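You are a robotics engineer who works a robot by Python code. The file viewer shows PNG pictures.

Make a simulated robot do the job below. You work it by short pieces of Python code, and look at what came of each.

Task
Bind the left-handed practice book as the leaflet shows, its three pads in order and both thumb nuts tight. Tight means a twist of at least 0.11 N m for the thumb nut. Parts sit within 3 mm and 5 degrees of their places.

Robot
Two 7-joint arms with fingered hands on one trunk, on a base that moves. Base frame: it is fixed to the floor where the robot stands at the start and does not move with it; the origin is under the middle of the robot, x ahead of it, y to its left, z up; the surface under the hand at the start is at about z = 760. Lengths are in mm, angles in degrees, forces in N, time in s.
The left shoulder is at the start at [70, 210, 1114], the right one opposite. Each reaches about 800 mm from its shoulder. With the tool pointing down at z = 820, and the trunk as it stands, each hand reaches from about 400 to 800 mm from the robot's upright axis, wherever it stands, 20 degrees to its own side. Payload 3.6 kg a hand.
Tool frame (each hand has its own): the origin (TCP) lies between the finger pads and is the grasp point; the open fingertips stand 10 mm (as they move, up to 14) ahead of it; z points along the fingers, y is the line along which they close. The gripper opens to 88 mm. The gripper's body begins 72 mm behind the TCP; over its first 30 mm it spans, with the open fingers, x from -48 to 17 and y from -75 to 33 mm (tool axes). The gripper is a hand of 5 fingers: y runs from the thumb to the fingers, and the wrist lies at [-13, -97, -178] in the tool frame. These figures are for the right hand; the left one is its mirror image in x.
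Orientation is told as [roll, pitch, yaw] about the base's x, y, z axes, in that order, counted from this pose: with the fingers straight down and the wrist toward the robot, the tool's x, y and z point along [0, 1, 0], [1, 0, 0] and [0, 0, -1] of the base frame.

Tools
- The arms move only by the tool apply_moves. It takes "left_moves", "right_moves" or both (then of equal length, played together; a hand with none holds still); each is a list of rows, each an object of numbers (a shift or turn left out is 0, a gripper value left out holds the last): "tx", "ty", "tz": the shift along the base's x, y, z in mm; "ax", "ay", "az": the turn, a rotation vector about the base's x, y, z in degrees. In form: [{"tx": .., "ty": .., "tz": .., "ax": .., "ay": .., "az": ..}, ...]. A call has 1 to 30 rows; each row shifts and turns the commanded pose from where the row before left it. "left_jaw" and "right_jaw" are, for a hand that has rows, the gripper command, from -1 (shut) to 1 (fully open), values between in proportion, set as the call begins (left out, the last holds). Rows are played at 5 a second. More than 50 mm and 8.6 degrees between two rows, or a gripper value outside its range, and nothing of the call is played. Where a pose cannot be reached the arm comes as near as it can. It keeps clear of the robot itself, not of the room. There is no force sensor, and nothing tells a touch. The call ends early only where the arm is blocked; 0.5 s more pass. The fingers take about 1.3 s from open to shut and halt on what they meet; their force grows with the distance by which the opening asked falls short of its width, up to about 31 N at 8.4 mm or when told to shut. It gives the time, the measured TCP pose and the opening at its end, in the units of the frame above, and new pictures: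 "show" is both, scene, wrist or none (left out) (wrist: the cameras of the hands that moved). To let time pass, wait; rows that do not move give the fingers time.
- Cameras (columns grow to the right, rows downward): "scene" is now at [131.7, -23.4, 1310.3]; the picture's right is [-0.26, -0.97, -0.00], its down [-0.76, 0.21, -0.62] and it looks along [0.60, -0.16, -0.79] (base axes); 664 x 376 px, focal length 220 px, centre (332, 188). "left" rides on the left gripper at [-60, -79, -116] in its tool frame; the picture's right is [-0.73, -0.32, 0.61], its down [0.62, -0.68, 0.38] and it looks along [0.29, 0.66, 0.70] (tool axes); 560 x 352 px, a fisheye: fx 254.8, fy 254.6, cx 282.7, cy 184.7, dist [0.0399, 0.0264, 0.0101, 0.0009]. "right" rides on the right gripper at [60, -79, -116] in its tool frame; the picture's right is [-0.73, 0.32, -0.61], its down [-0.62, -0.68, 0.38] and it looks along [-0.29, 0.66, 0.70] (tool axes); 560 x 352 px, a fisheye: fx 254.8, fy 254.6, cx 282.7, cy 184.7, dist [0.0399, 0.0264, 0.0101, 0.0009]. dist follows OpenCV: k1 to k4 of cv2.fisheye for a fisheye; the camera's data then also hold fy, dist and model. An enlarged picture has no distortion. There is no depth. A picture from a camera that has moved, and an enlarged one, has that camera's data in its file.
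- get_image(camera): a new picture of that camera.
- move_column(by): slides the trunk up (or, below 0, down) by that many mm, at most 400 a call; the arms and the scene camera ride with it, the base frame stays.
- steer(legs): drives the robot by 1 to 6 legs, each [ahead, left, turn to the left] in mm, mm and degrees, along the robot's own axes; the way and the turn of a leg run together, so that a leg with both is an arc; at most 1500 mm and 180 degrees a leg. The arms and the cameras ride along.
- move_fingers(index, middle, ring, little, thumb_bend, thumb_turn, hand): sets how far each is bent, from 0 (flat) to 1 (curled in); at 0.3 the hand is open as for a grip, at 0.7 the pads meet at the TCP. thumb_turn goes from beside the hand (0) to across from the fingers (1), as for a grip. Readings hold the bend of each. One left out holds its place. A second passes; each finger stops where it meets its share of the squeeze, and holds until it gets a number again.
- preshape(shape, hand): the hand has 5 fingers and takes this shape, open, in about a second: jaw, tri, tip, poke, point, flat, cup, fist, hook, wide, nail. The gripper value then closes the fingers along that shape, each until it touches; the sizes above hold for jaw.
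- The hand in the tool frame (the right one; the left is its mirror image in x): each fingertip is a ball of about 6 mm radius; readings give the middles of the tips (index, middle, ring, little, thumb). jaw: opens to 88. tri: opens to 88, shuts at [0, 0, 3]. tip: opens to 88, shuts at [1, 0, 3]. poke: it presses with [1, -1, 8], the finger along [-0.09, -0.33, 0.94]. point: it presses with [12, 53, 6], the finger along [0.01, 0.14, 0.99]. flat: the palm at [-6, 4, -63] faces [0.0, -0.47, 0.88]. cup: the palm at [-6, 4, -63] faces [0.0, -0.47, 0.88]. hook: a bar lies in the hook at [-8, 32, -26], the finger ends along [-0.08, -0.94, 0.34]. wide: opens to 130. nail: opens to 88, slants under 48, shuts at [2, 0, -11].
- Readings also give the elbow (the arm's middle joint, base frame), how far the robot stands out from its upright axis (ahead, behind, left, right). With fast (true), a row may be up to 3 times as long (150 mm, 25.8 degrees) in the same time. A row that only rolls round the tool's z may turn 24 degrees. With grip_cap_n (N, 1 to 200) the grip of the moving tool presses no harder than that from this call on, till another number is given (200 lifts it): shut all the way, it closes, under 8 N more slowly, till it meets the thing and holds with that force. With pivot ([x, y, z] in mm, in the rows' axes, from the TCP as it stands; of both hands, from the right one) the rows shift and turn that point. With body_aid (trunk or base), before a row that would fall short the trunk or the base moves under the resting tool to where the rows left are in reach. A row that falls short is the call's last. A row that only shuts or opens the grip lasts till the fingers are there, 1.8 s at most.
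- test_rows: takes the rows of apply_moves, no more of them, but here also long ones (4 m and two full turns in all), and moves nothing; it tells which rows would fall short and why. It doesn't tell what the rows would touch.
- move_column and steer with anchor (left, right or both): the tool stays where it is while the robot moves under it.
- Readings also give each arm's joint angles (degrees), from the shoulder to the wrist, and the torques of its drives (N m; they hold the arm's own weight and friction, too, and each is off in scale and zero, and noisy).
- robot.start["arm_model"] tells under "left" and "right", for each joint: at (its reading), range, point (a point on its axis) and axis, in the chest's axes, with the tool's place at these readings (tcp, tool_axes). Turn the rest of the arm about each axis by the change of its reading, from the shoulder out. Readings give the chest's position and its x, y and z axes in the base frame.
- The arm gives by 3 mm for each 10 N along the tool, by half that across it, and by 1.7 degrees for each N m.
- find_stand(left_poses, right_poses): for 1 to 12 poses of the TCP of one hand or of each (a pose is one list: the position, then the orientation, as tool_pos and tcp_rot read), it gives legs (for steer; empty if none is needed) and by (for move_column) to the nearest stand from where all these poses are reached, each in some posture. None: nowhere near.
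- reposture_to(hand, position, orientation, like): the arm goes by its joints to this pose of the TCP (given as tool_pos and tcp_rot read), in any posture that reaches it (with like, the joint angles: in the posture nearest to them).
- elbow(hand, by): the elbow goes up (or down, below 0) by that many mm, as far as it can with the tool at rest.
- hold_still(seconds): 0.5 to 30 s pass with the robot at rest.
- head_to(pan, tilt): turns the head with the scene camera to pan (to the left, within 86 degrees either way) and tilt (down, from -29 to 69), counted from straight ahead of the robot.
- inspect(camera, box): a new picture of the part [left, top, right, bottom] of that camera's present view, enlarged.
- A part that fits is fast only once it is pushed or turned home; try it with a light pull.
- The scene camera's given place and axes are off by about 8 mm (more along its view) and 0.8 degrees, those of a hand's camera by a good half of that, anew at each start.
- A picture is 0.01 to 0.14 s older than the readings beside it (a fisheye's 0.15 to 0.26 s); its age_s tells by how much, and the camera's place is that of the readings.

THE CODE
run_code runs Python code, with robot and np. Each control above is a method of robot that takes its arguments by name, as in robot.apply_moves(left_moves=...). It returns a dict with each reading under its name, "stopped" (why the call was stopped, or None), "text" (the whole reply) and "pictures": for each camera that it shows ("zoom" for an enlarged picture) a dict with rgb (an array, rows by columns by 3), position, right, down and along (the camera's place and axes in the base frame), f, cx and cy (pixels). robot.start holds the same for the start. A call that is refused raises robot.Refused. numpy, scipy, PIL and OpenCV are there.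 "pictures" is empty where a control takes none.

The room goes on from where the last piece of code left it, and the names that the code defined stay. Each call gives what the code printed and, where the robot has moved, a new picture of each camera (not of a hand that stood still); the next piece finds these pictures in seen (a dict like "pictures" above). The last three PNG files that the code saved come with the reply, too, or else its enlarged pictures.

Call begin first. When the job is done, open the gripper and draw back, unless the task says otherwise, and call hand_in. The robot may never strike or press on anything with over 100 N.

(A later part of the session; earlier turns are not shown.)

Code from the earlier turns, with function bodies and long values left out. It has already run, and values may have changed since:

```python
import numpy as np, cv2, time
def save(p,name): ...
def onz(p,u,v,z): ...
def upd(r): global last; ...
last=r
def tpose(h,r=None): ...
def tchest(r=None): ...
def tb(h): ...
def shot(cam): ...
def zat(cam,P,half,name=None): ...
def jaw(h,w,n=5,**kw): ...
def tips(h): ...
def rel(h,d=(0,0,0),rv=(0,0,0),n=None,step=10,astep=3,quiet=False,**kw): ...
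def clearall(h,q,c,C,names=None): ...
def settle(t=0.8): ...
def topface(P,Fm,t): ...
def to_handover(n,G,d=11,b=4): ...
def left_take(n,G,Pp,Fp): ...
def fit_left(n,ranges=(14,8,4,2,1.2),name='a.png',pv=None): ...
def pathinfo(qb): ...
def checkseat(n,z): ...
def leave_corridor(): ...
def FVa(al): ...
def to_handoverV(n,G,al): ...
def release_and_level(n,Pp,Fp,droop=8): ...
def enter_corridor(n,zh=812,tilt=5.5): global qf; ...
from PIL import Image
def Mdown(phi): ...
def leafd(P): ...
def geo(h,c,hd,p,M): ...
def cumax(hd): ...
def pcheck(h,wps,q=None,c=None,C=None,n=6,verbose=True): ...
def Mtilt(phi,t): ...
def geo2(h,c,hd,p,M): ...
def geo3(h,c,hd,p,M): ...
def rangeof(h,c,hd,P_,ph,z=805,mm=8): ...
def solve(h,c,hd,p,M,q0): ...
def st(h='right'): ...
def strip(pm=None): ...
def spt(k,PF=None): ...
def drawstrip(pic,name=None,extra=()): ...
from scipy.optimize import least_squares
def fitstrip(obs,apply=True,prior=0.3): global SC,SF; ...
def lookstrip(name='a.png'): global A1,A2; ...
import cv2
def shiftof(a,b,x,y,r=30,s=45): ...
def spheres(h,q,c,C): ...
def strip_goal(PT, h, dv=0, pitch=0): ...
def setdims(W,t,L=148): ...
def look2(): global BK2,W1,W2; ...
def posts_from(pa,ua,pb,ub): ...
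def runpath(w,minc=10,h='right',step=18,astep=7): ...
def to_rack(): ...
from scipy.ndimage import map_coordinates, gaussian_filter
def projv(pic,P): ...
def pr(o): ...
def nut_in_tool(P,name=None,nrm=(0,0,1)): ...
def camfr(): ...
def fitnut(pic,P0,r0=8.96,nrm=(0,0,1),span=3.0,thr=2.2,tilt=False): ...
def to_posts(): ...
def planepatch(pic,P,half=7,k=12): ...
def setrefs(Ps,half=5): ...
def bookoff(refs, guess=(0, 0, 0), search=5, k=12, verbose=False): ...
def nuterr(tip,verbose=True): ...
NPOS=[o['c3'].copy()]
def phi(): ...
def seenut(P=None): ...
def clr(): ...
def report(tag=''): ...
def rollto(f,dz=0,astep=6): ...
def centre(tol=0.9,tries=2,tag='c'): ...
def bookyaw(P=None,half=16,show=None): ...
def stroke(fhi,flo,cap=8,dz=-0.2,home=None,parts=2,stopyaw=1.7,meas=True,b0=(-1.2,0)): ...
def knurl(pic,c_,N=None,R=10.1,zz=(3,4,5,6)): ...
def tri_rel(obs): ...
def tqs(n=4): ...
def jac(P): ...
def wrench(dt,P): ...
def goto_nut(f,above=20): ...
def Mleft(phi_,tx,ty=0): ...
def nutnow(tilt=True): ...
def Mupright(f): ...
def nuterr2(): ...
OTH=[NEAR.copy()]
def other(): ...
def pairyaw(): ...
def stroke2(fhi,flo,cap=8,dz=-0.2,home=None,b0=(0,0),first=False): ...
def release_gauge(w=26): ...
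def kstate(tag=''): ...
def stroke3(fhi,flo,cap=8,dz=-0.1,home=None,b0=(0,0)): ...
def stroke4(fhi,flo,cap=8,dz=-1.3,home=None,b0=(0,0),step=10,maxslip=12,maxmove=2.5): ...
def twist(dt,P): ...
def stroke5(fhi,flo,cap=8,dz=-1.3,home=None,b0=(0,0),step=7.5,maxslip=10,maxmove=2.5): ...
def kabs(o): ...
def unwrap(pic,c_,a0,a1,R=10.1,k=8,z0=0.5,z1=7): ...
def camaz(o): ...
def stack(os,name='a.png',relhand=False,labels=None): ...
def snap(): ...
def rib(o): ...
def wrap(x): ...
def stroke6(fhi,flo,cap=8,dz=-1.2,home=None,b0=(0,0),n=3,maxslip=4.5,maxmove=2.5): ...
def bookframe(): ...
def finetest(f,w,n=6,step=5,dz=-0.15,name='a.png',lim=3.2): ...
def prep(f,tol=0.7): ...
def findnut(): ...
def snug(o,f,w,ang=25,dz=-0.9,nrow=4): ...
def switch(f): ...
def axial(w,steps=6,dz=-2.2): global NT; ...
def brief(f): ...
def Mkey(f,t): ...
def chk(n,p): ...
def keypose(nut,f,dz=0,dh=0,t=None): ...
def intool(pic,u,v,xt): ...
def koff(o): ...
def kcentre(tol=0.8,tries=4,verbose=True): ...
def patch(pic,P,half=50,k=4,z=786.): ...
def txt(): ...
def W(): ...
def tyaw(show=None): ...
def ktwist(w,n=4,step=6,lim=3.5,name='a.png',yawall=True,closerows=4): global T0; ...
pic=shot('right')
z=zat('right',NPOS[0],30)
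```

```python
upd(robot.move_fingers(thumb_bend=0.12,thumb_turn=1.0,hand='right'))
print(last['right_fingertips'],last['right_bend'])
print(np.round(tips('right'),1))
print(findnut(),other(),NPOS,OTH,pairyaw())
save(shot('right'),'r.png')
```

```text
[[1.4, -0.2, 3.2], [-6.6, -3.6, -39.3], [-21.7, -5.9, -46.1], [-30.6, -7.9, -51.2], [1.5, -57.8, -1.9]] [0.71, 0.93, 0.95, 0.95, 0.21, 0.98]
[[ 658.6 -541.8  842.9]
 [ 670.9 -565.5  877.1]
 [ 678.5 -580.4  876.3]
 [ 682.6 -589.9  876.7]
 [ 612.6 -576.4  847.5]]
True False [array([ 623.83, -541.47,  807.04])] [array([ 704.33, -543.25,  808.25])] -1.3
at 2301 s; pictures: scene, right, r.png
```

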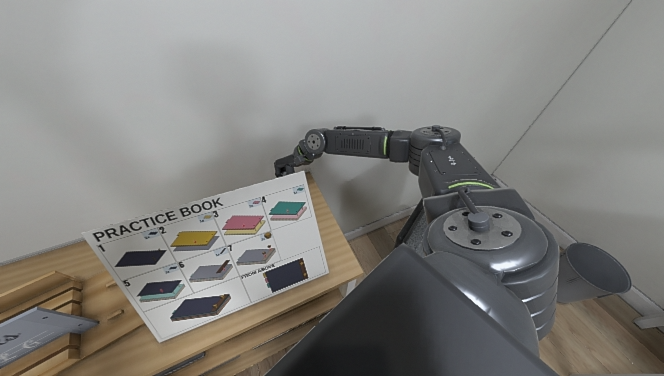

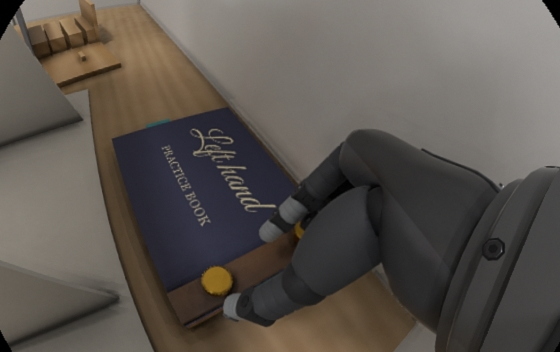

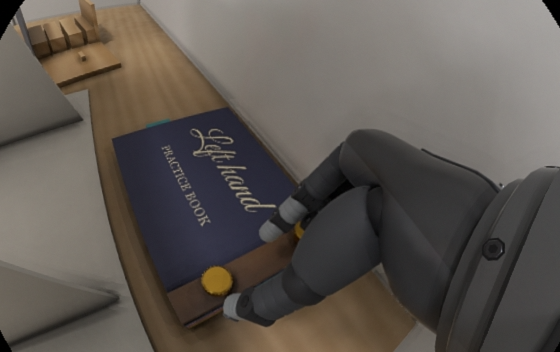

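```python
def itip():
    return np.array(tips('right'))[0]
def Wt(T0_,P=None):
    return wrench(np.array(last['right_joint torques'])-T0_, itip() if P is None else P)[0]
Mc=Mkey(35,27); TIP=np.array([1.5,0,3.0])
runpath([(np.array([668,-541,806.])-Mc@TIP,Mc)],minc=15,step=8,astep=3); settle(0.5)
rel('right',(0,0,-3),n=2,quiet=True); settle(0.5)
T0=np.array(last['right_joint torques'])
print(itip().round(1))
for i in range(7):
    rel('right',(0,0,-1.5),n=1,quiet=True); settle(0.5)
    F=Wt(T0)
    print(i,'tcp',tpose('right')[0].round(1),'tip',itip().round(1),last['right_fingertips'][0],'F',F[:3].round(1))
    if F[2]<-7: break
z=zat('right',itip(),25); save(z,'z.png')
```

```text
right T [ 671.21 -543.44  809.2 ] z [-0.26  0.37 -0.89] y [0.81 0.58 0.  ] w 47.9 q [54.0, 51.4, -72.8, 73.9, 105.5, -36.6, -9.0] elb [ 409. -825. 1055.] chest [  51. -477. 1176.] (30, 'table', 'fing')
[ 668.  -542.   804.3]
0 tcp [ 669.8 -544.6  805.6] tip [ 668.  -542.5  803.4] [1.4, -0.2, 3.2] F [-0.1 -0.2 -0. ]
1 tcp [ 667.8 -544.9  802.9] tip [ 666.1 -542.8  800.7] [1.4, -0.2, 3.2] F [-0.1  0.1 -0. ]
2 tcp [ 669.3 -544.1  800.9] tip [ 667.6 -542.1  798.7] [1.4, -0.2, 3.2] F [ 0.3  0.1 -0.5]
3 tcp [ 669.7 -544.2  800.6] tip [ 668.  -542.1  798.4] [1.4, -0.2, 3.2] F [-0.4 -0.9 -2.5]
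4 tcp [ 670.  -543.8  799.8] tip [ 668.2 -540.5  799.1] [3.0, 0.5, 2.3] F [ 0.  -1.5 -5. ]
5 tcp [ 670.3 -542.   799.5] tip [ 668.5 -539.7  799.2] [2.4, -0.1, 1.6] F [-0.1 -2.4 -8.9]
at 2310 s; pictures: scene, right, z.png
```

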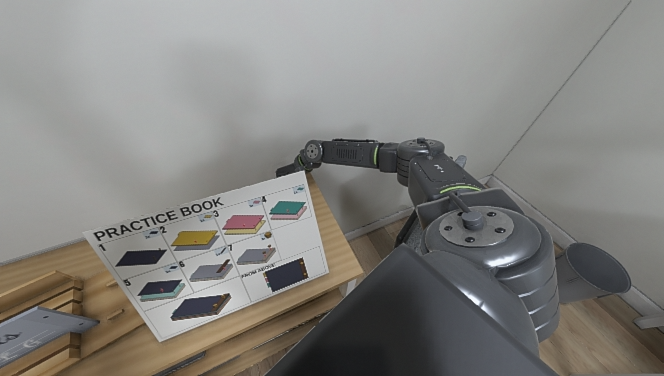

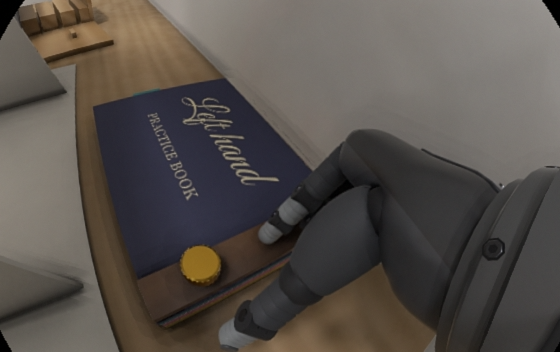

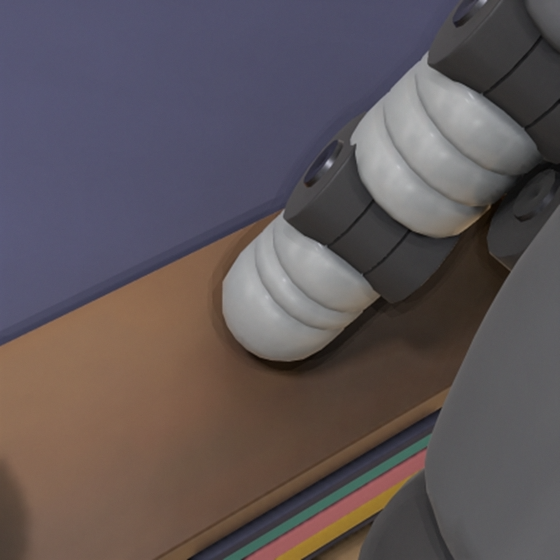

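```python
def rd(tag):
    F=Wt(T0); print(tag,'t %.1f'%last['time'],'tcp',tpose('right')[0].round(1),'tip',itip().round(1),last['right_fingertips'][0],'F',F[:3].round(1),'mu %.2f'%(np.hypot(F[0],F[1])/max(0.1,-F[2])))
    return F
for i in range(2):
    settle(1.0); rd('wait')
for i in range(4):
    rel('right',(2.0,0,0),n=1,quiet=True); rd('drag')
    settle(1.0); rd('  wait')
print(findnut(),NPOS)
```

```text
wait t 2311.0 tcp [ 670.3 -542.1  799.5] tip [ 668.6 -539.8  799.2] [2.4, -0.1, 1.6] F [-0.2 -2.6 -8.7] mu 0.30
wait t 2312.0 tcp [ 670.3 -542.1  799.5] tip [ 668.6 -539.8  799.2] [2.4, -0.1, 1.6] F [-0.2 -2.4 -8.7] mu 0.27
drag t 2312.6 tcp [ 671.3 -543.4  800.2] tip [ 667.9 -541.6  799.5] [2.8, -1.7, 2.2] F [ 1.2 -2.6 -6.8] mu 0.42
  wait t 2313.6 tcp [ 671.5 -543.6  800.2] tip [ 668.1 -541.7  799.5] [2.8, -1.7, 2.2] F [ 0.9 -2.3 -6.9] mu 0.36
drag t 2314.1 tcp [ 672.3 -544.5  800.2] tip [ 668.1 -543.5  800.7] [3.1, -2.8, 1.0] F [ 1.8 -1.8 -6.5] mu 0.39
  wait t 2315.1 tcp [ 672.8 -544.7  800.2] tip [ 668.7 -543.7  800.7] [3.1, -2.8, 1.0] F [ 1.3 -1.1 -5.5] mu 0.31
drag t 2315.7 tcp [ 674.3 -544.4  799.4] tip [ 668.1 -544.1  800.3] [3.8, -4.9, 0.9] F [ 1.9 -1.8 -6.9] mu 0.38
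  wait t 2316.7 tcp [ 674.5 -544.4  799.4] tip [ 668.3 -544.1  800.3] [3.8, -4.9, 0.9] F [ 1.8 -1.8 -7.2] mu 0.35
drag t 2317.2 tcp [ 676.2 -543.2  798.7] tip [ 670.  -542.9  799.6] [3.8, -4.9, 0.9] F [ 2.2 -1.3 -5.6] mu 0.46
  wait t 2318.2 tcp [ 676.4 -543.3  798.7] tip [ 670.2 -543.   799.6] [3.8, -4.9, 0.9] F [ 1.6 -0.9 -5.7] mu 0.33
True [array([ 624.48, -542.49,  807.77])]
at 2318 s; pictures: scene, right, 4144_zoom.png
```

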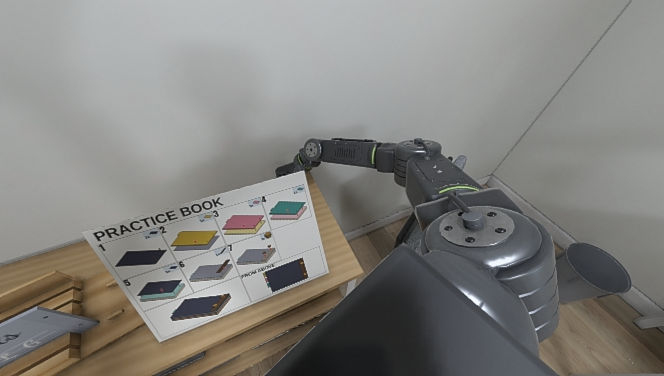

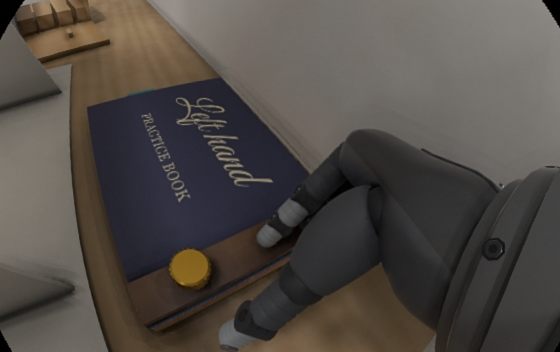

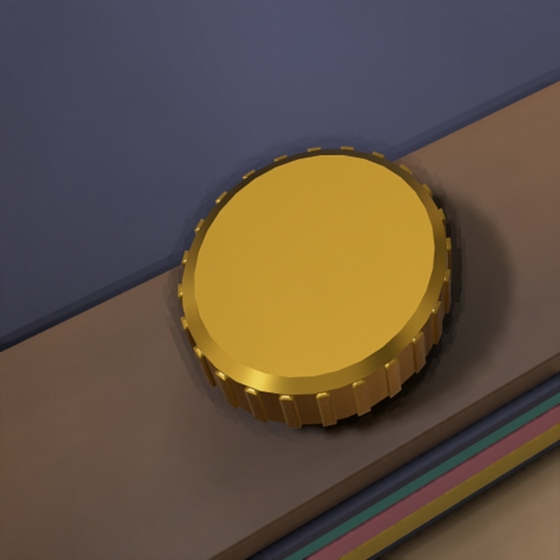

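```python
for i in range(9):
    rel('right',(-3.0,1.0,0.3),n=1,quiet=True); settle(0.5); F=rd('push')
    if -F[2]>16 or -F[2]<1.5: break
print(findnut(),NPOS)
```

```text
push t 2319.4 tcp [ 674.7 -544.   799.4] tip [ 670.9 -543.2  800.1] [2.9, -2.7, 0.7] F [-2.1  1.7 -6. ] mu 0.45
push t 2320.5 tcp [ 672.  -544.   800.7] tip [ 669.  -543.4  799.7] [1.6, -2.1, 1.9] F [-2.2  1.  -5.7] mu 0.42
push t 2321.8 tcp [ 669.4 -543.4  800.5] tip [ 667.4 -541.1  799.3] [2.2, -0.3, 2.4] F [-1.5  1.2 -5.3] mu 0.36
push t 2322.8 tcp [ 665.9 -540.8  798.9] tip [ 663.9 -538.5  797.7] [2.2, -0.3, 2.4] F [-1.1  0.8 -4. ] mu 0.34
push t 2324.0 tcp [ 663.1 -541.2  800.3] tip [ 661.7 -539.7  799.1] [1.3, -0.2, 2.0] F [-1.   0.5 -3.4] mu 0.32
push t 2325.2 tcp [ 660.1 -538.4  799.7] tip [ 658.8 -536.9  798.5] [1.3, -0.2, 2.0] F [-0.8  0.6 -3.5] mu 0.28
push t 2326.2 tcp [ 655.6 -538.2  801.2] tip [ 654.4 -535.4  799.5] [1.9, 0.7, 2.9] F [-0.8  0.5 -3.4] mu 0.26
push t 2327.5 tcp [ 652.8 -536.   800.7] tip [ 651.6 -533.2  799. ] [1.9, 0.7, 2.9] F [-0.9  0.6 -3.6] mu 0.29
push t 2328.6 tcp [ 651.5 -534.5  801.2] tip [ 649.6 -531.7  800.2] [2.6, 0.1, 2.4] F [ 0.5  0.8 -1.6] mu 0.58
True [array([ 624.41, -542.64,  808.06])]
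at 2329 s; pictures: scene, right, 4165_zoom.png
```

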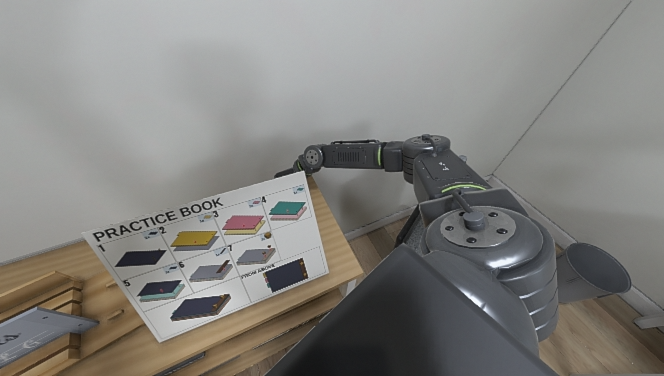

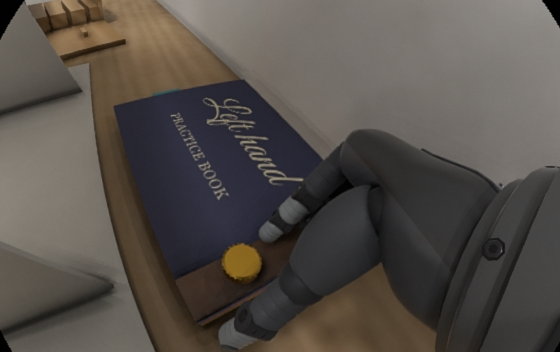

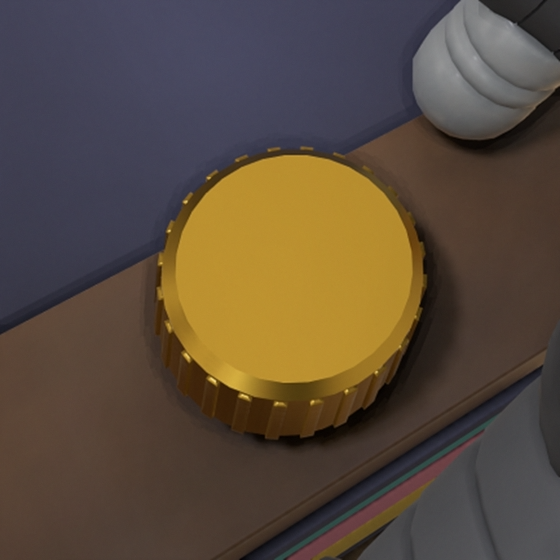

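```python
rel('right',(0,0,22),n=3,quiet=True); settle(0.5)
NPOS[0]=np.array([624.4,-542.5,807.7])
Mc=Mkey(35,27)
tgt=NPOS[0]+np.array([0.5,-6.0,6.3+4])
print(pcheck('right',[(tgt-Mc@TIP,Mc)],verbose=False), clearall('right',pcheck('right',[(tgt-Mc@TIP,Mc)],verbose=False)[2],*tchest()))
print(last['right_fingertips'])
```

```text
(28, 0.00043171346823642003, array([ 54.34,  59.5 , -77.1 ,  87.79, 100.73, -31.76,   0.7 ])) {'leaf': (28, 'cam'), 'pads': (511, 'fing'), 'wall': (85, 'hand'), 'lwall': (909, 'fing')}
[[1.5, -0.3, 3.1], [-6.6, -3.6, -39.3], [-21.7, -5.9, -46.1], [-30.6, -7.9, -51.2], [1.9, -62.4, -4.2]]
at 2330 s; pictures: scene, right
```

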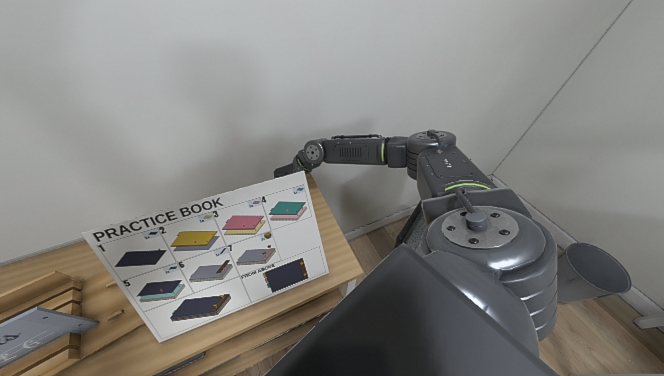

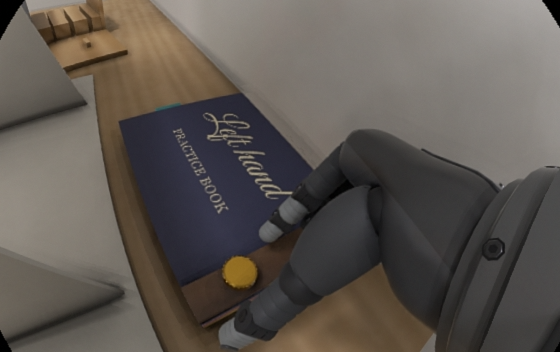

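```python
Mc=Mkey(40,24)
tgt=NPOS[0]+np.array([3.0,-5.5,6.3+4])
runpath([(tgt-Mc@TIP+[0,0,6],Mc),(tgt-Mc@TIP,Mc)],minc=20,step=8,astep=3); settle(0.5)
o=snap(); print(o['c3'].round(1),o['n'],rib(o),itip().round(1),(itip()-o['c3']).round(1))
save(o['pic'],'z.png')
```

```text
right T [ 629.49 -548.44  819.4 ] z [-0.27  0.31 -0.91] y [ 0.76  0.65 -0.  ] w 47.5 q [54.8, 58.0, -76.2, 86.3, 101.0, -35.3, -5.1] elb [ 390. -851. 1074.] chest [  51. -477. 1174.] (29, 'leaf', 'cam')
[ 624.1 -542.2  807. ] 74 (np.float64(9.122405373302826), np.float64(8.559622175005835)) [ 627.4 -546.6  817. ] [ 3.3 -4.5 10. ]
at 2332 s; pictures: scene, right, z.png
```

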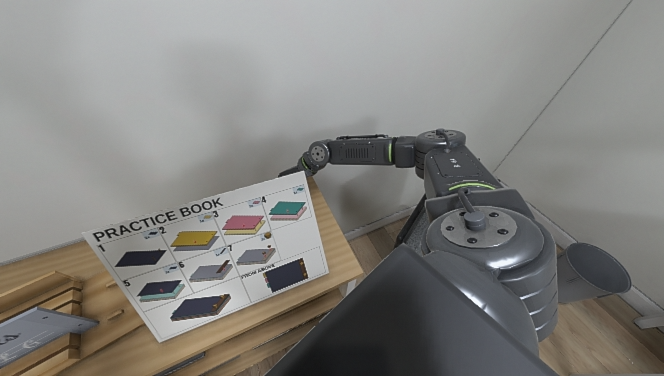

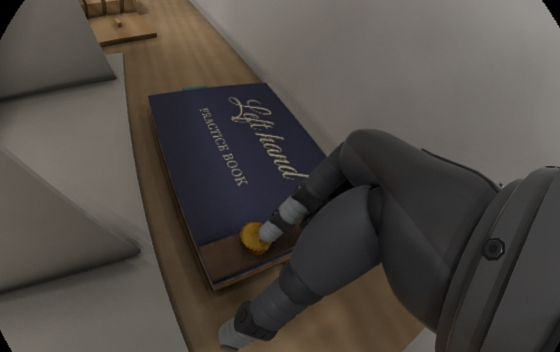

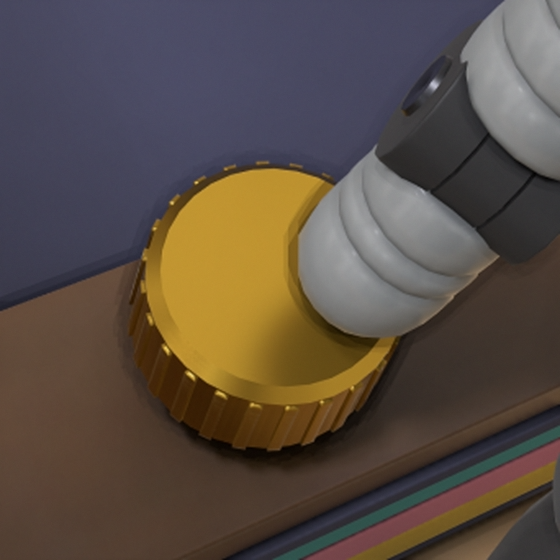

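```python
N0=np.array([624.2,-542.3,807.5])
rel('right',(0,-0.7,-1.5),n=1,quiet=True); settle(0.5)
T0=tqs(2).mean(0)
def rd(tag):
    F=Wt(T0); d=itip()-N0
    print(tag,'t %.1f'%last['time'],'tcp',(tpose('right')[0]-N0).round(1),'tip',d.round(1),last['right_fingertips'][0],'F',F[:3].round(1),'mu %.2f'%(np.hypot(F[0],F[1])/max(0.1,-F[2])),'T %.3f'%((d[0]*F[1]-d[1]*F[0])/1000))
    return F
rd('free')
for i in range(8):
    rel('right',(0,0,-1.5),n=1,quiet=True); settle(0.5); F=rd('down')
    if F[2]<-11: break
for i in range(2):
    settle(1.0); rd('wait')
o=snap(); print(o['c3'].round(1),o['n'],rib(o)); save(o['pic'],'z.png')
```

```text
free t 2334.5 tcp [ 5.1 -7.4 11.1] tip [ 3.1 -5.6  8.9] [1.5, -0.3, 3.1] F [-0.1 -0.   0.1] mu 0.70 T -0.000
down t 2335.4 tcp [ 5.5 -7.8 10.5] tip [ 3.6 -6.   8.3] [1.5, -0.3, 3.1] F [-0.  -0.1  0. ] mu 0.86 T -0.001
down t 2336.6 tcp [ 5.  -8.6  8.7] tip [ 3.  -6.8  6.5] [1.5, -0.3, 3.1] F [-0.2 -0.2  0.1] mu 2.40 T -0.002
down t 2337.7 tcp [ 5.5 -8.5  8.3] tip [ 3.5 -6.3  6.8] [2.1, -0.1, 2.6] F [-0.2 -0.8 -3.4] mu 0.26 T -0.004
down t 2338.6 tcp [ 6.9 -7.6  7.7] tip [ 4.3 -6.6  6.8] [1.9, -1.3, 1.8] F [ 0.1 -2.  -5.8] mu 0.35 T -0.008
down t 2339.6 tcp [ 7.1 -7.7  7.5] tip [ 4.6 -6.6  6.6] [1.9, -1.3, 1.8] F [ -1.6  -2.9 -10.5] mu 0.31 T -0.024
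down t 2340.5 tcp [ 6.9 -9.7  7.2] tip [ 3.4 -8.8  6.8] [2.6, -2.1, 1.6] F [ -1.7  -3.1 -12.8] mu 0.28 T -0.025
wait t 2341.5 tcp [ 6.8 -9.7  7.2] tip [ 3.3 -8.8  6.8] [2.6, -2.1, 1.6] F [ -1.9  -3.1 -12.7] mu 0.29 T -0.027
wait t 2342.5 tcp [ 6.9 -9.8  7.2] tip [ 3.3 -8.9  6.8] [2.6, -2.1, 1.6] F [ -1.7  -2.8 -12.7] mu 0.26 T -0.024
[ 624.2 -543.6  808.1] 79 (np.float64(9.087238222144205), np.float64(8.606247718868755))
at 2342 s; pictures: scene, right, z.png
```

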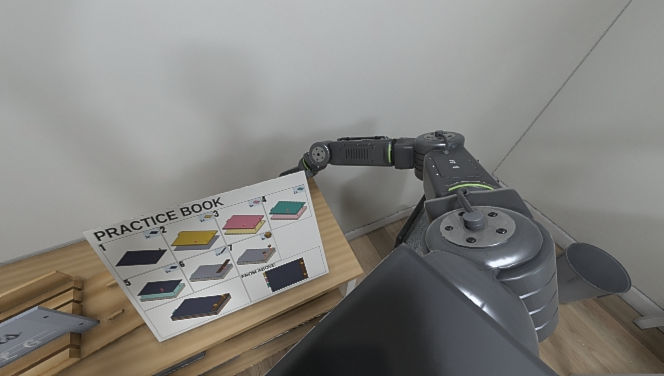

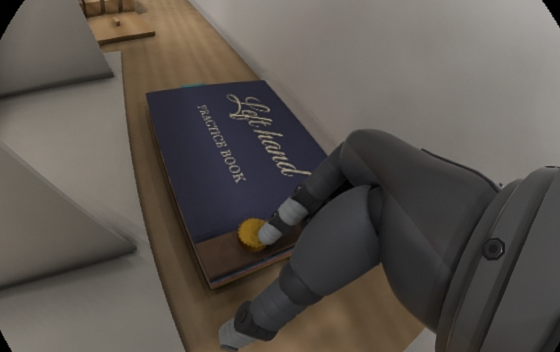

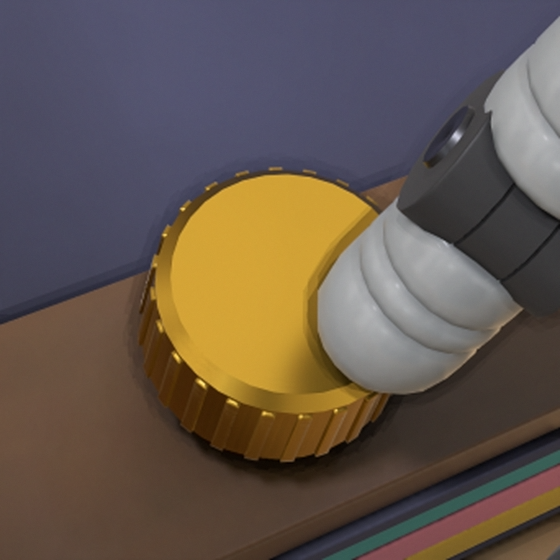

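```python
for i in range(8):
    rel('right',(-1.6,0.9,0),n=1,quiet=True); settle(0.5); F=rd('push')
    d=itip()-N0
    if d[0]<-3.5 or F[2]>-3 or F[2]<-25: break
o=snap(); print(o['c3'].round(1),o['n'],rib(o)); save(o['pic'],'z.png')
```

```text
push t 2343.5 tcp [ 4.9 -8.9  8.1] tip [ 2.4 -7.6  7.3] [2.1, -1.1, 1.8] F [ -4.2  -0.9 -11.2] mu 0.38 T -0.034
push t 2344.5 tcp [ 3.8 -9.3  7.3] tip [ 1.3 -8.   6.5] [2.1, -1.1, 1.8] F [ -6.8   1.7 -12.1] mu 0.58 T -0.052
push t 2345.7 tcp [ 2.3 -7.7  8.7] tip [-0.3 -6.4  7.9] [2.1, -1.1, 1.8] F [ -5.5   2.1 -10.6] mu 0.55 T -0.035
push t 2346.9 tcp [ 0.2 -6.9  8.4] tip [-2.3 -5.6  7.6] [2.1, -1.1, 1.8] F [ -6.7   2.5 -12.3] mu 0.58 T -0.043
push t 2347.9 tcp [ 0.3 -6.4  7.5] tip [-2.3 -5.1  6.7] [2.1, -1.1, 1.8] F [ -6.6   2.6 -12.4] mu 0.57 T -0.039
push t 2348.9 tcp [-1.1 -6.   7.1] tip [-3.6 -4.7  6.3] [2.1, -1.1, 1.8] F [ -6.6   2.6 -12.5] mu 0.57 T -0.040
Traceback (most recent call last):
  File "code267", line 5, in <module>
    o=snap(); print(o['c3'].round(1),o['n'],rib(o)); save(o['pic'],'z.png')
  File "code217", line 18, in snap
    o=seenut();o['f']=phi();return o
               ~^^^^^
TypeError: 'NoneType' object does not support item assignment
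at 2349 s; pictures: scene, right, 4210_zoom.png
```

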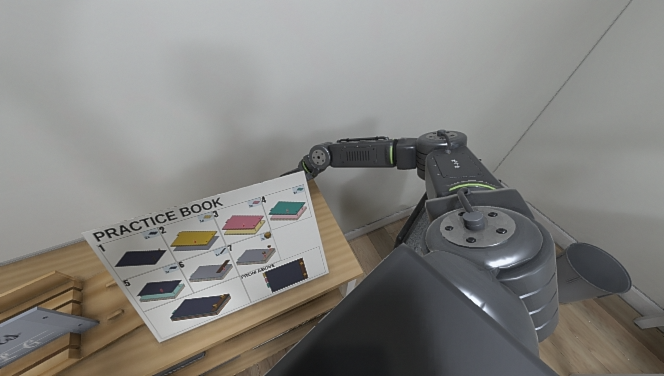

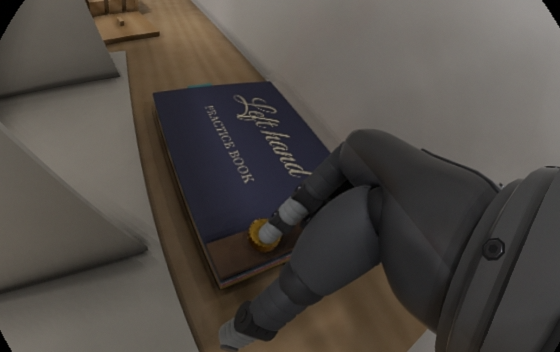

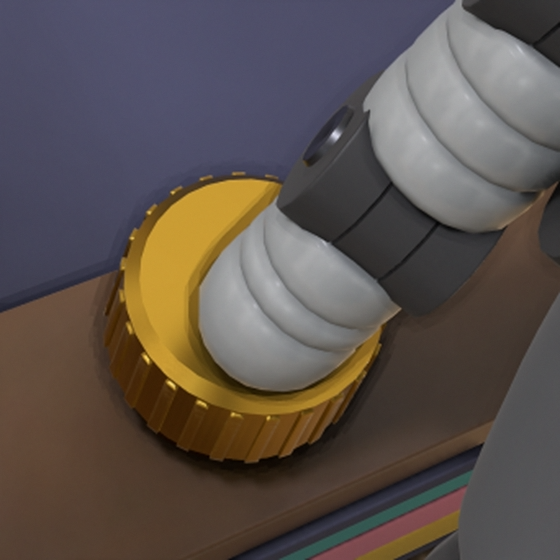

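```python
rel('right',(2,-1,6),n=2,quiet=True); rel('right',(14,0,4),n=2,quiet=True); settle(0.5)
o=snap(); print(o['c3'].round(1),o['c'].round(1),o['n'],rib(o),tyaw()); save(o['pic'],'z.png'); print(Wt(T0).round(2))
```

```text
[ 622.4 -543.1  807.4] [ 622.3 -543.2  807.7] 105 (np.float64(8.56677945616504), np.float64(8.425622790816867)) -1.2
[-0.28 -0.23  0.36  0.01 -0.05 -0.04]
at 2351 s; pictures: scene, right, z.png
```

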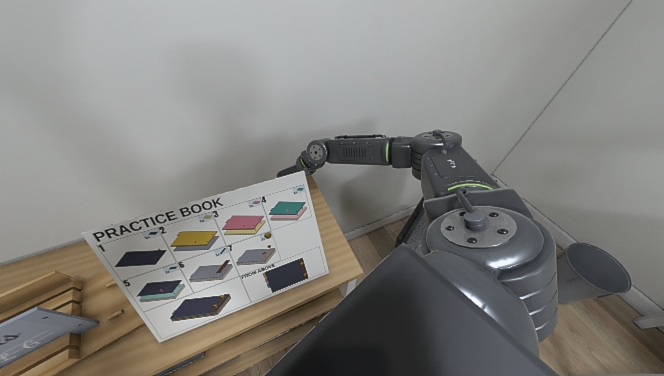

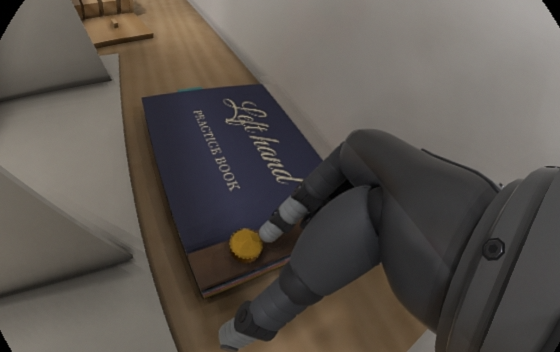

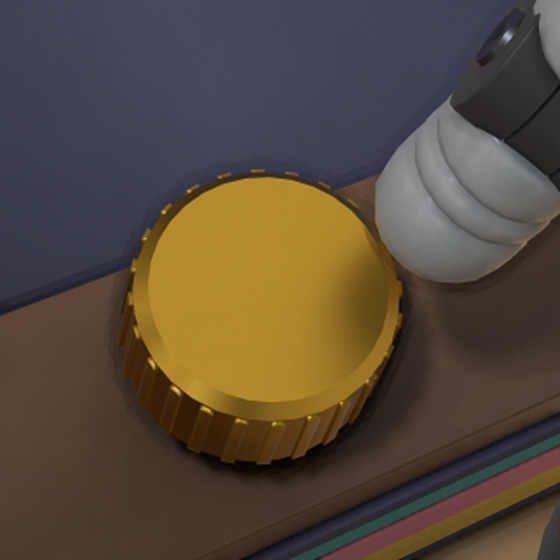

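```python
def safesnap():
    try:
        o=snap()
        if o['n']<30 or np.linalg.norm(o['c3']-NPOS[0])>5: return None
        return o
    except Exception as e: return None
def drel(o):
    """contact point relative to nut centre, depth of the nut fixed by the touching ball"""
    b=itip(); c0=np.array(o['pic']['position']); v=o['c3']-c0
    cz=c0+v*((b[2]-6.3-c0[2])/v[2])
    return b-o['c3'], b-cz
def overlay(o,name):
    im=np.ascontiguousarray(o['pic']['rgb'].copy()); b=itip()
    pic=o['pic']; th=np.linspace(0,2*np.pi,40)[:,None]
    ring=b+6.2*(np.cos(th)*np.array(pic['right'])+np.sin(th)*np.array(pic['down']))
    for q_ in np.array(projv(pic,ring)): cv2.circle(im,(int(q_[0]),int(q_[1])),1,(255,0,0),-1)
    q_=np.array(projv(pic,np.array([b-[0,0,6.3],o['c3']])))
    cv2.circle(im,(int(q_[0,0]),int(q_[0,1])),3,(0,255,0),-1); cv2.circle(im,(int(q_[1,0]),int(q_[1,1])),3,(0,0,255),-1)
    Image.fromarray(im).save(name)
def place(ang,r=7.8,above=2.0,tol=0.6,tries=5):
    want=np.array([r*np.cos(np.radians(ang)),r*np.sin(np.radians(ang)),6.3+above])
    e=NPOS[0]+want-itip()
    if np.linalg.norm(e[:2])>3:
        up_=max(0,e[2]+2)
        if up_>0: rel('right',(0,0,up_),n=1,quiet=True)
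        rel('right',(e[0],e[1],0),n=3,quiet=True); rel('right',(0,0,e[2]-up_),n=1,quiet=True); settle(0.5)
    for i in range(tries+1):
        o=safesnap()
        if o is None: raise Exception('nut not seen')
        NPOS[0]=o['c3'].copy(); d=drel(o)[0]; e=want-d
        print('place',d.round(1),o['n'])
        if np.abs(e[:2]).max()<tol and abs(e[2])<1.2 or i==tries: break
        rel('right',0.8*e,n=1,quiet=True); settle(0.5)
    return o
NPOS[0]=np.array([622.4,-543.1,807.5])
o=place(260)
overlay(o,'a.png'); print(rib(o))
```

```text
place [-1.6 -6.9 10. ] 63
place [ 0.1 -7.2  7.4] 61
place [-2.9 -8.3  6.7] 58
place [-0.7 -7.1  8.9] 65
place [-1.  -7.2  8.9] 65
(np.float64(8.621207915269466), np.float64(8.615193829406687))
at 2358 s; pictures: scene, right, a.png
```

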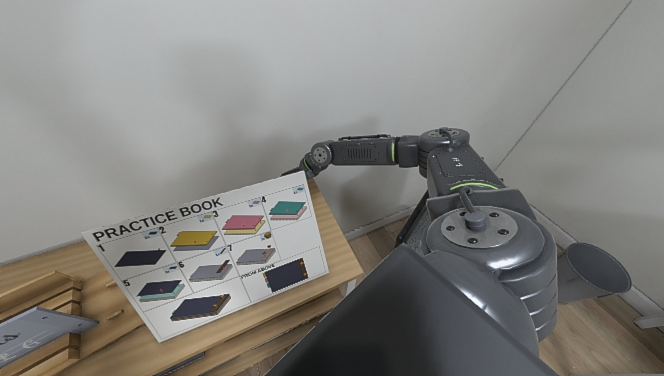

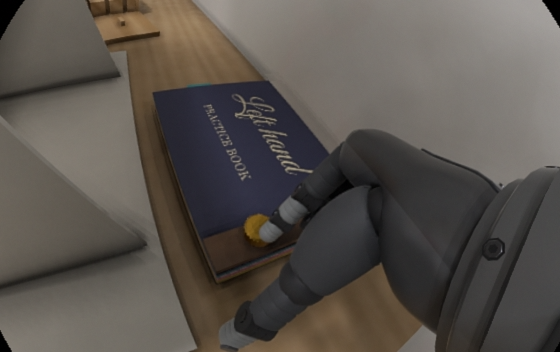

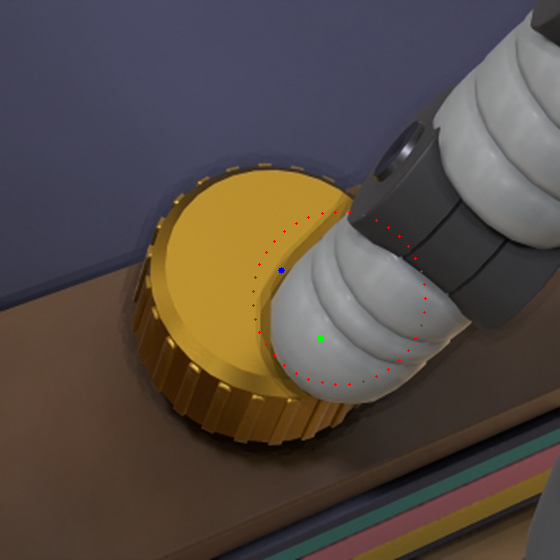

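```python
CL=[]   # crank log
class St: pass
S_=St()
def crank_start():
    global T0
    T0=tqs(2).mean(0)
    o=safesnap(); S_.prev=rib(o)[0]; S_.tot=0; S_.c0=o['c3'].copy(); S_.d=drel(o)[0]; S_.o=o
    for i in range(6):
        rel('right',(0,0.15,-1.2),n=1,quiet=True); settle(0.5)
        F=Wt(T0)
        if F[2]<-2: break
    return crank_read()
def crank_read(tag=''):
    F=Wt(T0)[:3]; o=safesnap()
    if o is not None:
        NPOS[0]=o['c3'].copy(); d1,d2=drel(o); S_.d=0.5*(d1+d2); S_.o=o
        rb,sg=rib(o); dd=(rb-S_.prev+10.5)%15-10.5
        if sg>2: S_.prev=rb; S_.tot+=dd
        s='nut %.1f (sig %.0f n %d) mv %s'%(S_.tot,sg,o['n'],(o['c3']-S_.c0)[:2].round(1))
    else: s='unseen'
    d=S_.d; T=(d[0]*F[1]-d[1]*F[0])/1000
    print(tag,'d',d.round(1),'r %.1f a %.0f'%(np.hypot(*d[:2]),np.degrees(np.arctan2(d[1],d[0]))%360),'F',F.round(1),'rho %.2f'%(np.hypot(F[0],F[1])/max(.1,-F[2])),'T %.3f'%T,s,last['right_fingertips'][0])
    CL.append((last['time'],d.copy(),F.copy(),T,S_.tot))
    S_.F=F; S_.ok=o is not None
    return F,T
def crank_step(P,rho=0.45,inward=6,g=0.7,mx=3.0):
    d=S_.d; a=np.arctan2(d[1],d[0])-np.radians(90+inward)
    Fs=np.array([rho*P*np.cos(a),rho*P*np.sin(a),-P]); e=Fs-S_.F
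    s=Fs/np.linalg.norm(Fs); ea=(e@s)*s; el=e-ea
    D=g*(0.45*ea+0.5*el)
    n=np.linalg.norm(D)
    if n>mx: D*=mx/n
    rel('right',D,n=1,quiet=True); settle(0.5)
    return crank_read('P*%d'%P)
crank_start()
for P_ in (8,13,18,22,25):
    F,T=crank_step(P_)
    if not S_.ok or np.hypot(*S_.d[:2])>9.0: break
overlay(S_.o,'a.png')
```

```text
d [-1.4 -8.4  6.2] r 8.6 a 260 F [-1.8  0.1 -4.4] rho 0.41 T -0.015 nut 0.0 (sig 8 n 64) mv [-0.1  0.1] [2.4, 0.1, 3.1]
P*8 d [ 0.1 -8.3  6.6] r 8.3 a 271 F [-2.  -0.  -6.5] rho 0.30 T -0.016 nut 0.1 (sig 9 n 60) mv [-0.1  0.1] [2.0, 0.8, 1.9]
P*13 d [-0.6 -9.4  6.5] r 9.5 a 266 F [ -4.    0.6 -10.2] rho 0.40 T -0.039 nut -0.2 (sig 9 n 60) mv [-0.6  0. ] [1.7, -0.7, 1.4]
at 2365 s; pictures: scene, a.png
```

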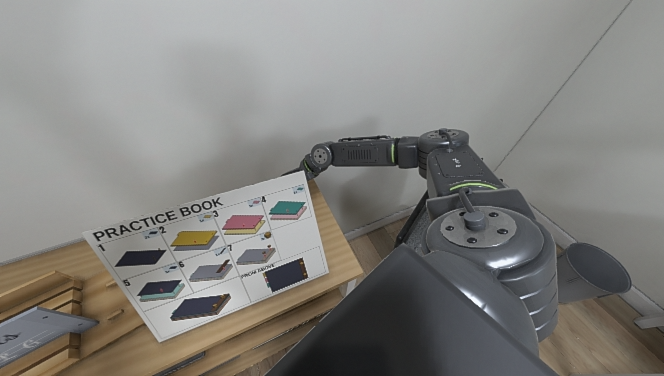

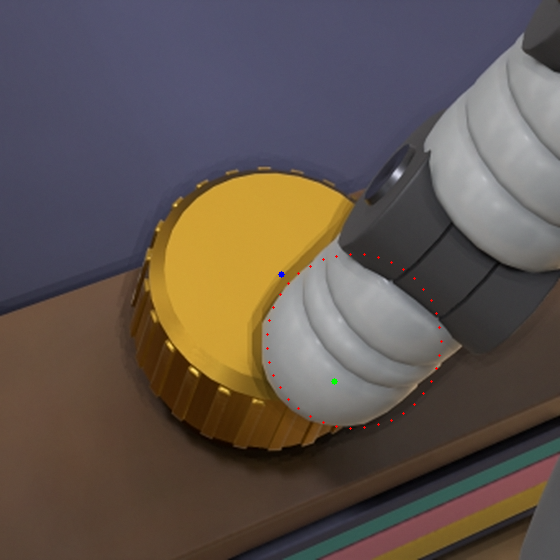

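```python
def fitball(o,show=None):
    pic=o['pic']; im=pic['rgb'].astype(np.float32); b=itip()
    c_=np.array(projv(pic,b[None]))[0]; dist=np.linalg.norm(b-np.array(pic['position']))
    ppm=np.linalg.norm(np.array(projv(pic,(b+np.array(pic['right']))[None]))[0]-c_)
    sat=gaussian_filter((im.max(2)-im.min(2))/(im.max(2)+8),1.0)
    pts=[]
    for a in np.radians(np.arange(62,205,3)):
        rs=np.arange(2.5*ppm,9.5*ppm,0.5)
        s=map_coordinates(sat,[c_[1]+rs*np.sin(a),c_[0]+rs*np.cos(a)],order=1,mode='nearest')
        j=np.argmax(s>0.2)
        if j>0: pts.append(c_+rs[j]*np.array([np.cos(a),np.sin(a)]))
    pts=np.array(pts)
    if len(pts)<15: return None
    f=lambda x: np.r_[np.linalg.norm(pts-x[:2],axis=1)-x[2], 2*(x[2]-BR[0]*ppm)]
    x=least_squares(f,[*c_,BR[0]*ppm],loss='soft_l1',f_scale=1.0).x
    B=onz(pic,x[0],x[1],o['c3'][2]+5.8)
    if show:
        img=np.ascontiguousarray(pic['rgb'].copy())
        for q_ in pts: cv2.circle(img,(int(q_[0]),int(q_[1])),1,(0,255,0),-1)
        cv2.circle(img,(int(x[0]),int(x[1])),int(x[2]),(255,0,0),1)
        q_=np.array(projv(pic,np.array([B-[0,0,5.8],o['c3']])))
        cv2.circle(img,(int(q_[0,0]),int(q_[0,1])),3,(0,255,0),-1); cv2.circle(img,(int(q_[1,0]),int(q_[1,1])),3,(0,0,255),-1)
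        Image.fromarray(img).save(show)
    return B-o['c3'], x[2]/ppm
BR=[5.4]
print(fitball(S_.o,'a.png'))
BR=[5.6]; print(fitball(S_.o))
BR=[5.4]
rel('right',(1.2,-0.3,4.5),n=2,quiet=True); settle(0.5); print(Wt(T0).round(2))
```

```text
(array([-1.42, -9.13,  5.8 ]), np.float64(5.538468217655498))
(array([-1.37, -9.1 ,  5.8 ]), np.float64(5.583965229215685))
[-0.22  0.74 -1.51  0.02  0.03  0.04]
at 2366 s; pictures: scene, a.png
```

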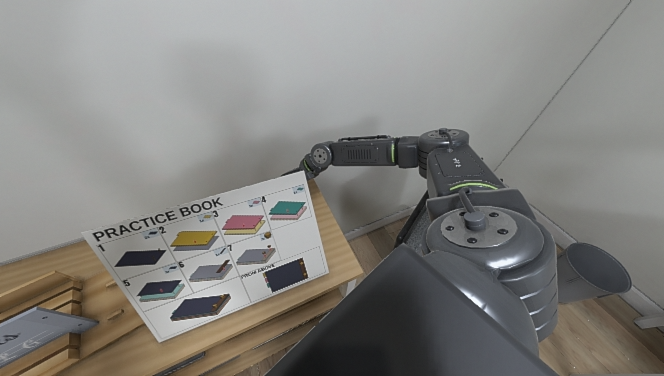

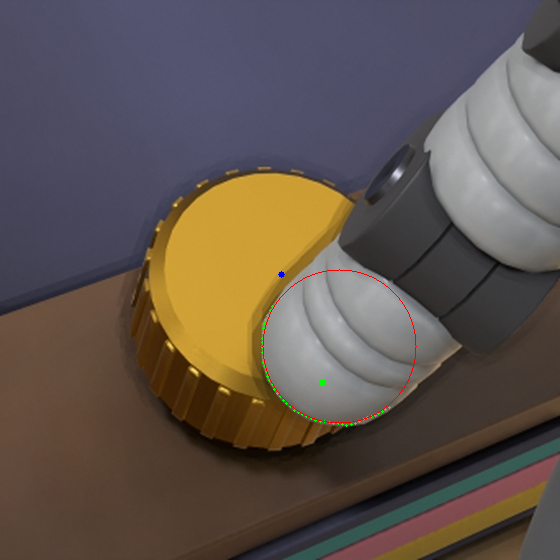

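```python
BR=[5.55]
def crank_read(tag=''):
    F=Wt(T0)[:3]; o=safesnap(); ok=False
    if o is not None:
        NPOS[0]=o['c3'].copy(); fb=fitball(o); S_.o=o
        d1,d2=drel(o)
        if fb is not None and np.linalg.norm((fb[0]-d2)[:2])<3.5: S_.d=fb[0]; ok=True
        else: S_.d=d2
        rb,sg=rib(o); dd=(rb-S_.prev+10.5)%15-10.5
        if sg>2: S_.prev=rb; S_.tot+=dd
        s='nut %.1f (sig %.0f n %d) mv %s'%(S_.tot,sg,o['n'],(o['c3']-S_.c0)[:2].round(1))
    else: s='unseen'
    d=S_.d; T=(d[0]*F[1]-d[1]*F[0])/1000
    print(tag,'r %.1f a %.0f'%(np.hypot(*d[:2]),np.degrees(np.arctan2(d[1],d[0]))%360),'F',F.round(1),'rho %.2f'%(np.hypot(F[0],F[1])/max(.1,-F[2])),'T %.3f'%T,s,last['right_fingertips'][0],'' if ok else 'NOBALL')
    CL.append((last['time'],d.copy(),F.copy(),T,S_.tot))
    S_.F=F; S_.ok=ok
    return F,T
def slide_to(ang,r=7.7,tol=0.5,tries=5,P=1.8):
    want=np.array([r*np.cos(np.radians(ang)),r*np.sin(np.radians(ang))])
    crank_read('slide')
    for i in range(tries):
        e=want-S_.d[:2]
        if np.abs(e).max()<tol and S_.F[2]<-0.7: break
        dz=np.clip(0.3*(-P-S_.F[2]),-1.0,1.5) if S_.F[2]<-0.6 else -1.0
        if S_.F[2]>-0.6: e=0.3*e
        rel('right',(0.9*e[0],0.9*e[1],dz),n=1,quiet=True); settle(0.5)
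        crank_read('slide')
slide_to(265)
fitball(S_.o,'a.png')
```

```text
slide r 8.9 a 260 F [-0.2  0.7 -1.5] rho 0.51 T -0.003 nut -0.2 (sig 9 n 60) mv [-0.4  0.3] [2.1, -0.1, 2.4] 
slide r 7.8 a 257 F [ 0.2  0.1 -0.4] rho 0.56 T 0.001 nut -0.2 (sig 9 n 55) mv [-1.4 -0.3] [2.1, -0.1, 2.4] 
slide r 7.9 a 258 F [-0.  -0.9 -2.1] rho 0.43 T 0.001 nut -0.1 (sig 9 n 58) mv [-1.4 -0.2] [2.3, -0.6, 1.6] 
slide r 8.3 a 262 F [ 0.1 -0.9 -2.8] rho 0.32 T 0.002 nut -0.2 (sig 9 n 58) mv [-1.2  0.2] [2.2, -0.4, 1.4] 
slide r 8.3 a 262 F [ 0.2 -0.9 -2.8] rho 0.33 T 0.003 nut -0.2 (sig 9 n 57) mv [-1.1  0.2] [2.2, -0.4, 1.4] 
slide r 8.2 a 262 F [ 0.4  0.2 -2.8] rho 0.14 T 0.003 nut -0.1 (sig 9 n 60) mv [-0.9  0.3] [2.2, -0.4, 1.4]
at 2371 s; pictures: scene, a.png
```

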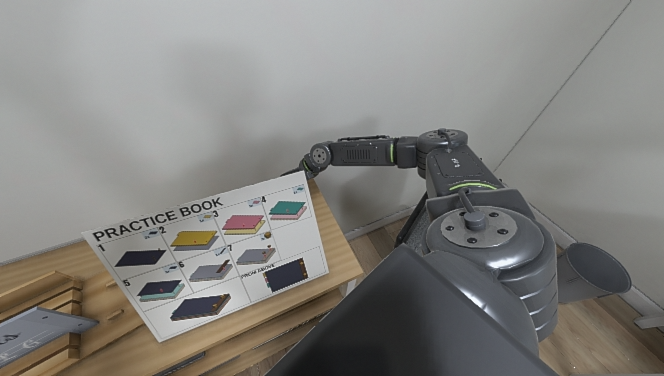

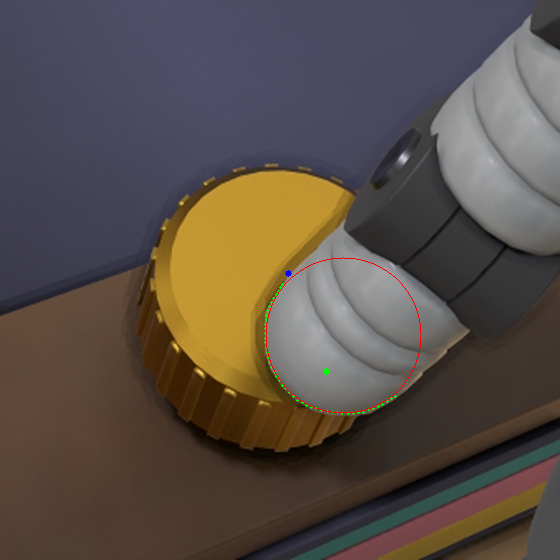

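```python
for P_ in (9,14,19,24,27):
    F,T=crank_step(P_,rho=0.46,inward=12)
    if not S_.ok or np.hypot(*S_.d[:2])>9.0: break
fitball(S_.o,'a.png'); save(zat('right',itip()+[5,-5,12],40),'z.png')
```

```text
P*9 r 8.3 a 262 F [-1.2 -0.1 -4.6] rho 0.26 T -0.009 nut 0.0 (sig 9 n 59) mv [-1.   0.2] [2.2, -0.4, 1.4] 
P*14 r 8.2 a 260 F [ -5.    2.1 -10. ] rho 0.54 T -0.043 nut -0.1 (sig 9 n 58) mv [-1.2 -0.1] [2.5, -1.9, 2.7] 
P*19 r 8.2 a 260 F [ -6.9   2.5 -14.5] rho 0.51 T -0.059 nut -0.4 (sig 9 n 57) mv [-1.4  0.3] [1.4, -2.7, 1.5] 
P*24 r 8.2 a 260 F [ -7.8   1.2 -20.4] rho 0.39 T -0.064 nut -0.5 (sig 9 n 57) mv [-1.2  0.3] [2.7, -4.4, 1.1] 
P*27 r 8.1 a 259 F [-10.9   2.8 -24.5] rho 0.46 T -0.091 nut -0.9 (sig 8 n 56) mv [-1.4  0.5] [2.6, -5.4, 0.8]
at 2376 s; pictures: scene, right, a.png, z.png
```

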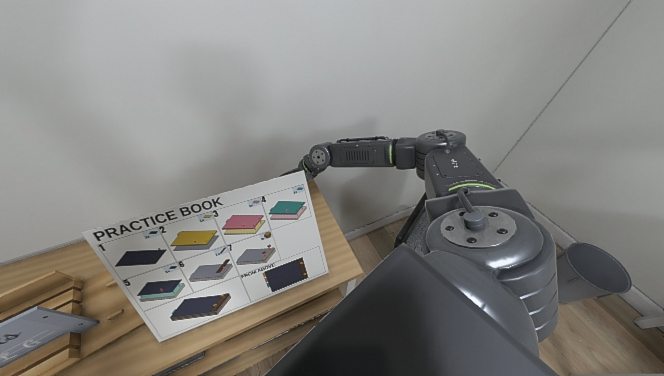

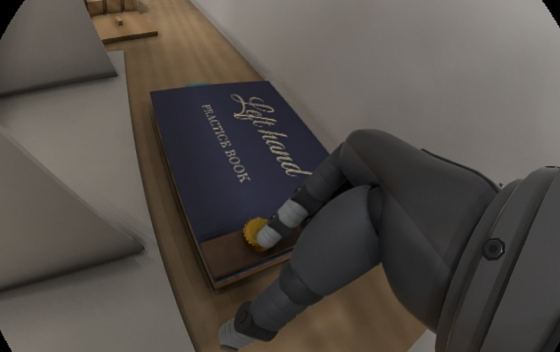

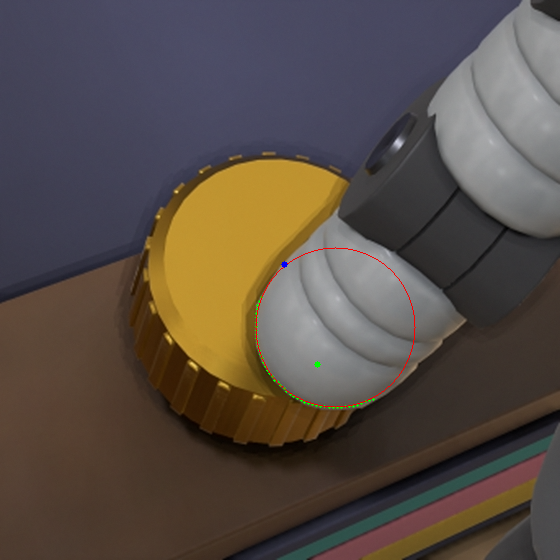

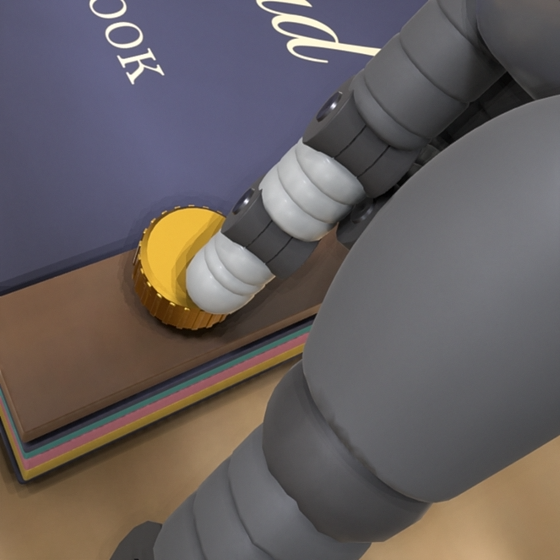

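```python
for P_ in (31,35,38,41):
    F,T=crank_step(P_,rho=0.47,inward=8)
    ft=last['right_fingertips'][0]
    if not S_.ok or np.hypot(*S_.d[:2])>9.0 or ft[1]<-13 or ft[2]<-5 or np.linalg.norm(F)>52: break
fitball(S_.o,'a.png'); save(zat('right',itip()+[5,-5,12],40),'z.png')
```

```text
P*31 r 8.1 a 259 F [-11.    1.7 -27. ] rho 0.41 T -0.090 nut -1.1 (sig 9 n 57) mv [-2.5  1.1] [2.6, -5.4, 0.8] 
P*35 r 8.1 a 259 F [-14.5   3.1 -30.7] rho 0.49 T -0.120 nut -1.6 (sig 9 n 57) mv [-3.5  1. ] [2.5, -6.6, 0.1] 
P*38 r 8.0 a 259 F [-15.4   2.7 -34.8] rho 0.45 T -0.126 nut -1.8 (sig 8 n 58) mv [-4.2  1.3] [3.2, -6.9, 0.0] 
P*41 r 7.9 a 258 F [-17.5   2.3 -38.1] rho 0.46 T -0.139 nut -3.3 (sig 9 n 56) mv [-5.2  1.7] [3.1, -7.5, -1.4]
at 2380 s; pictures: scene, right, a.png, z.png
```

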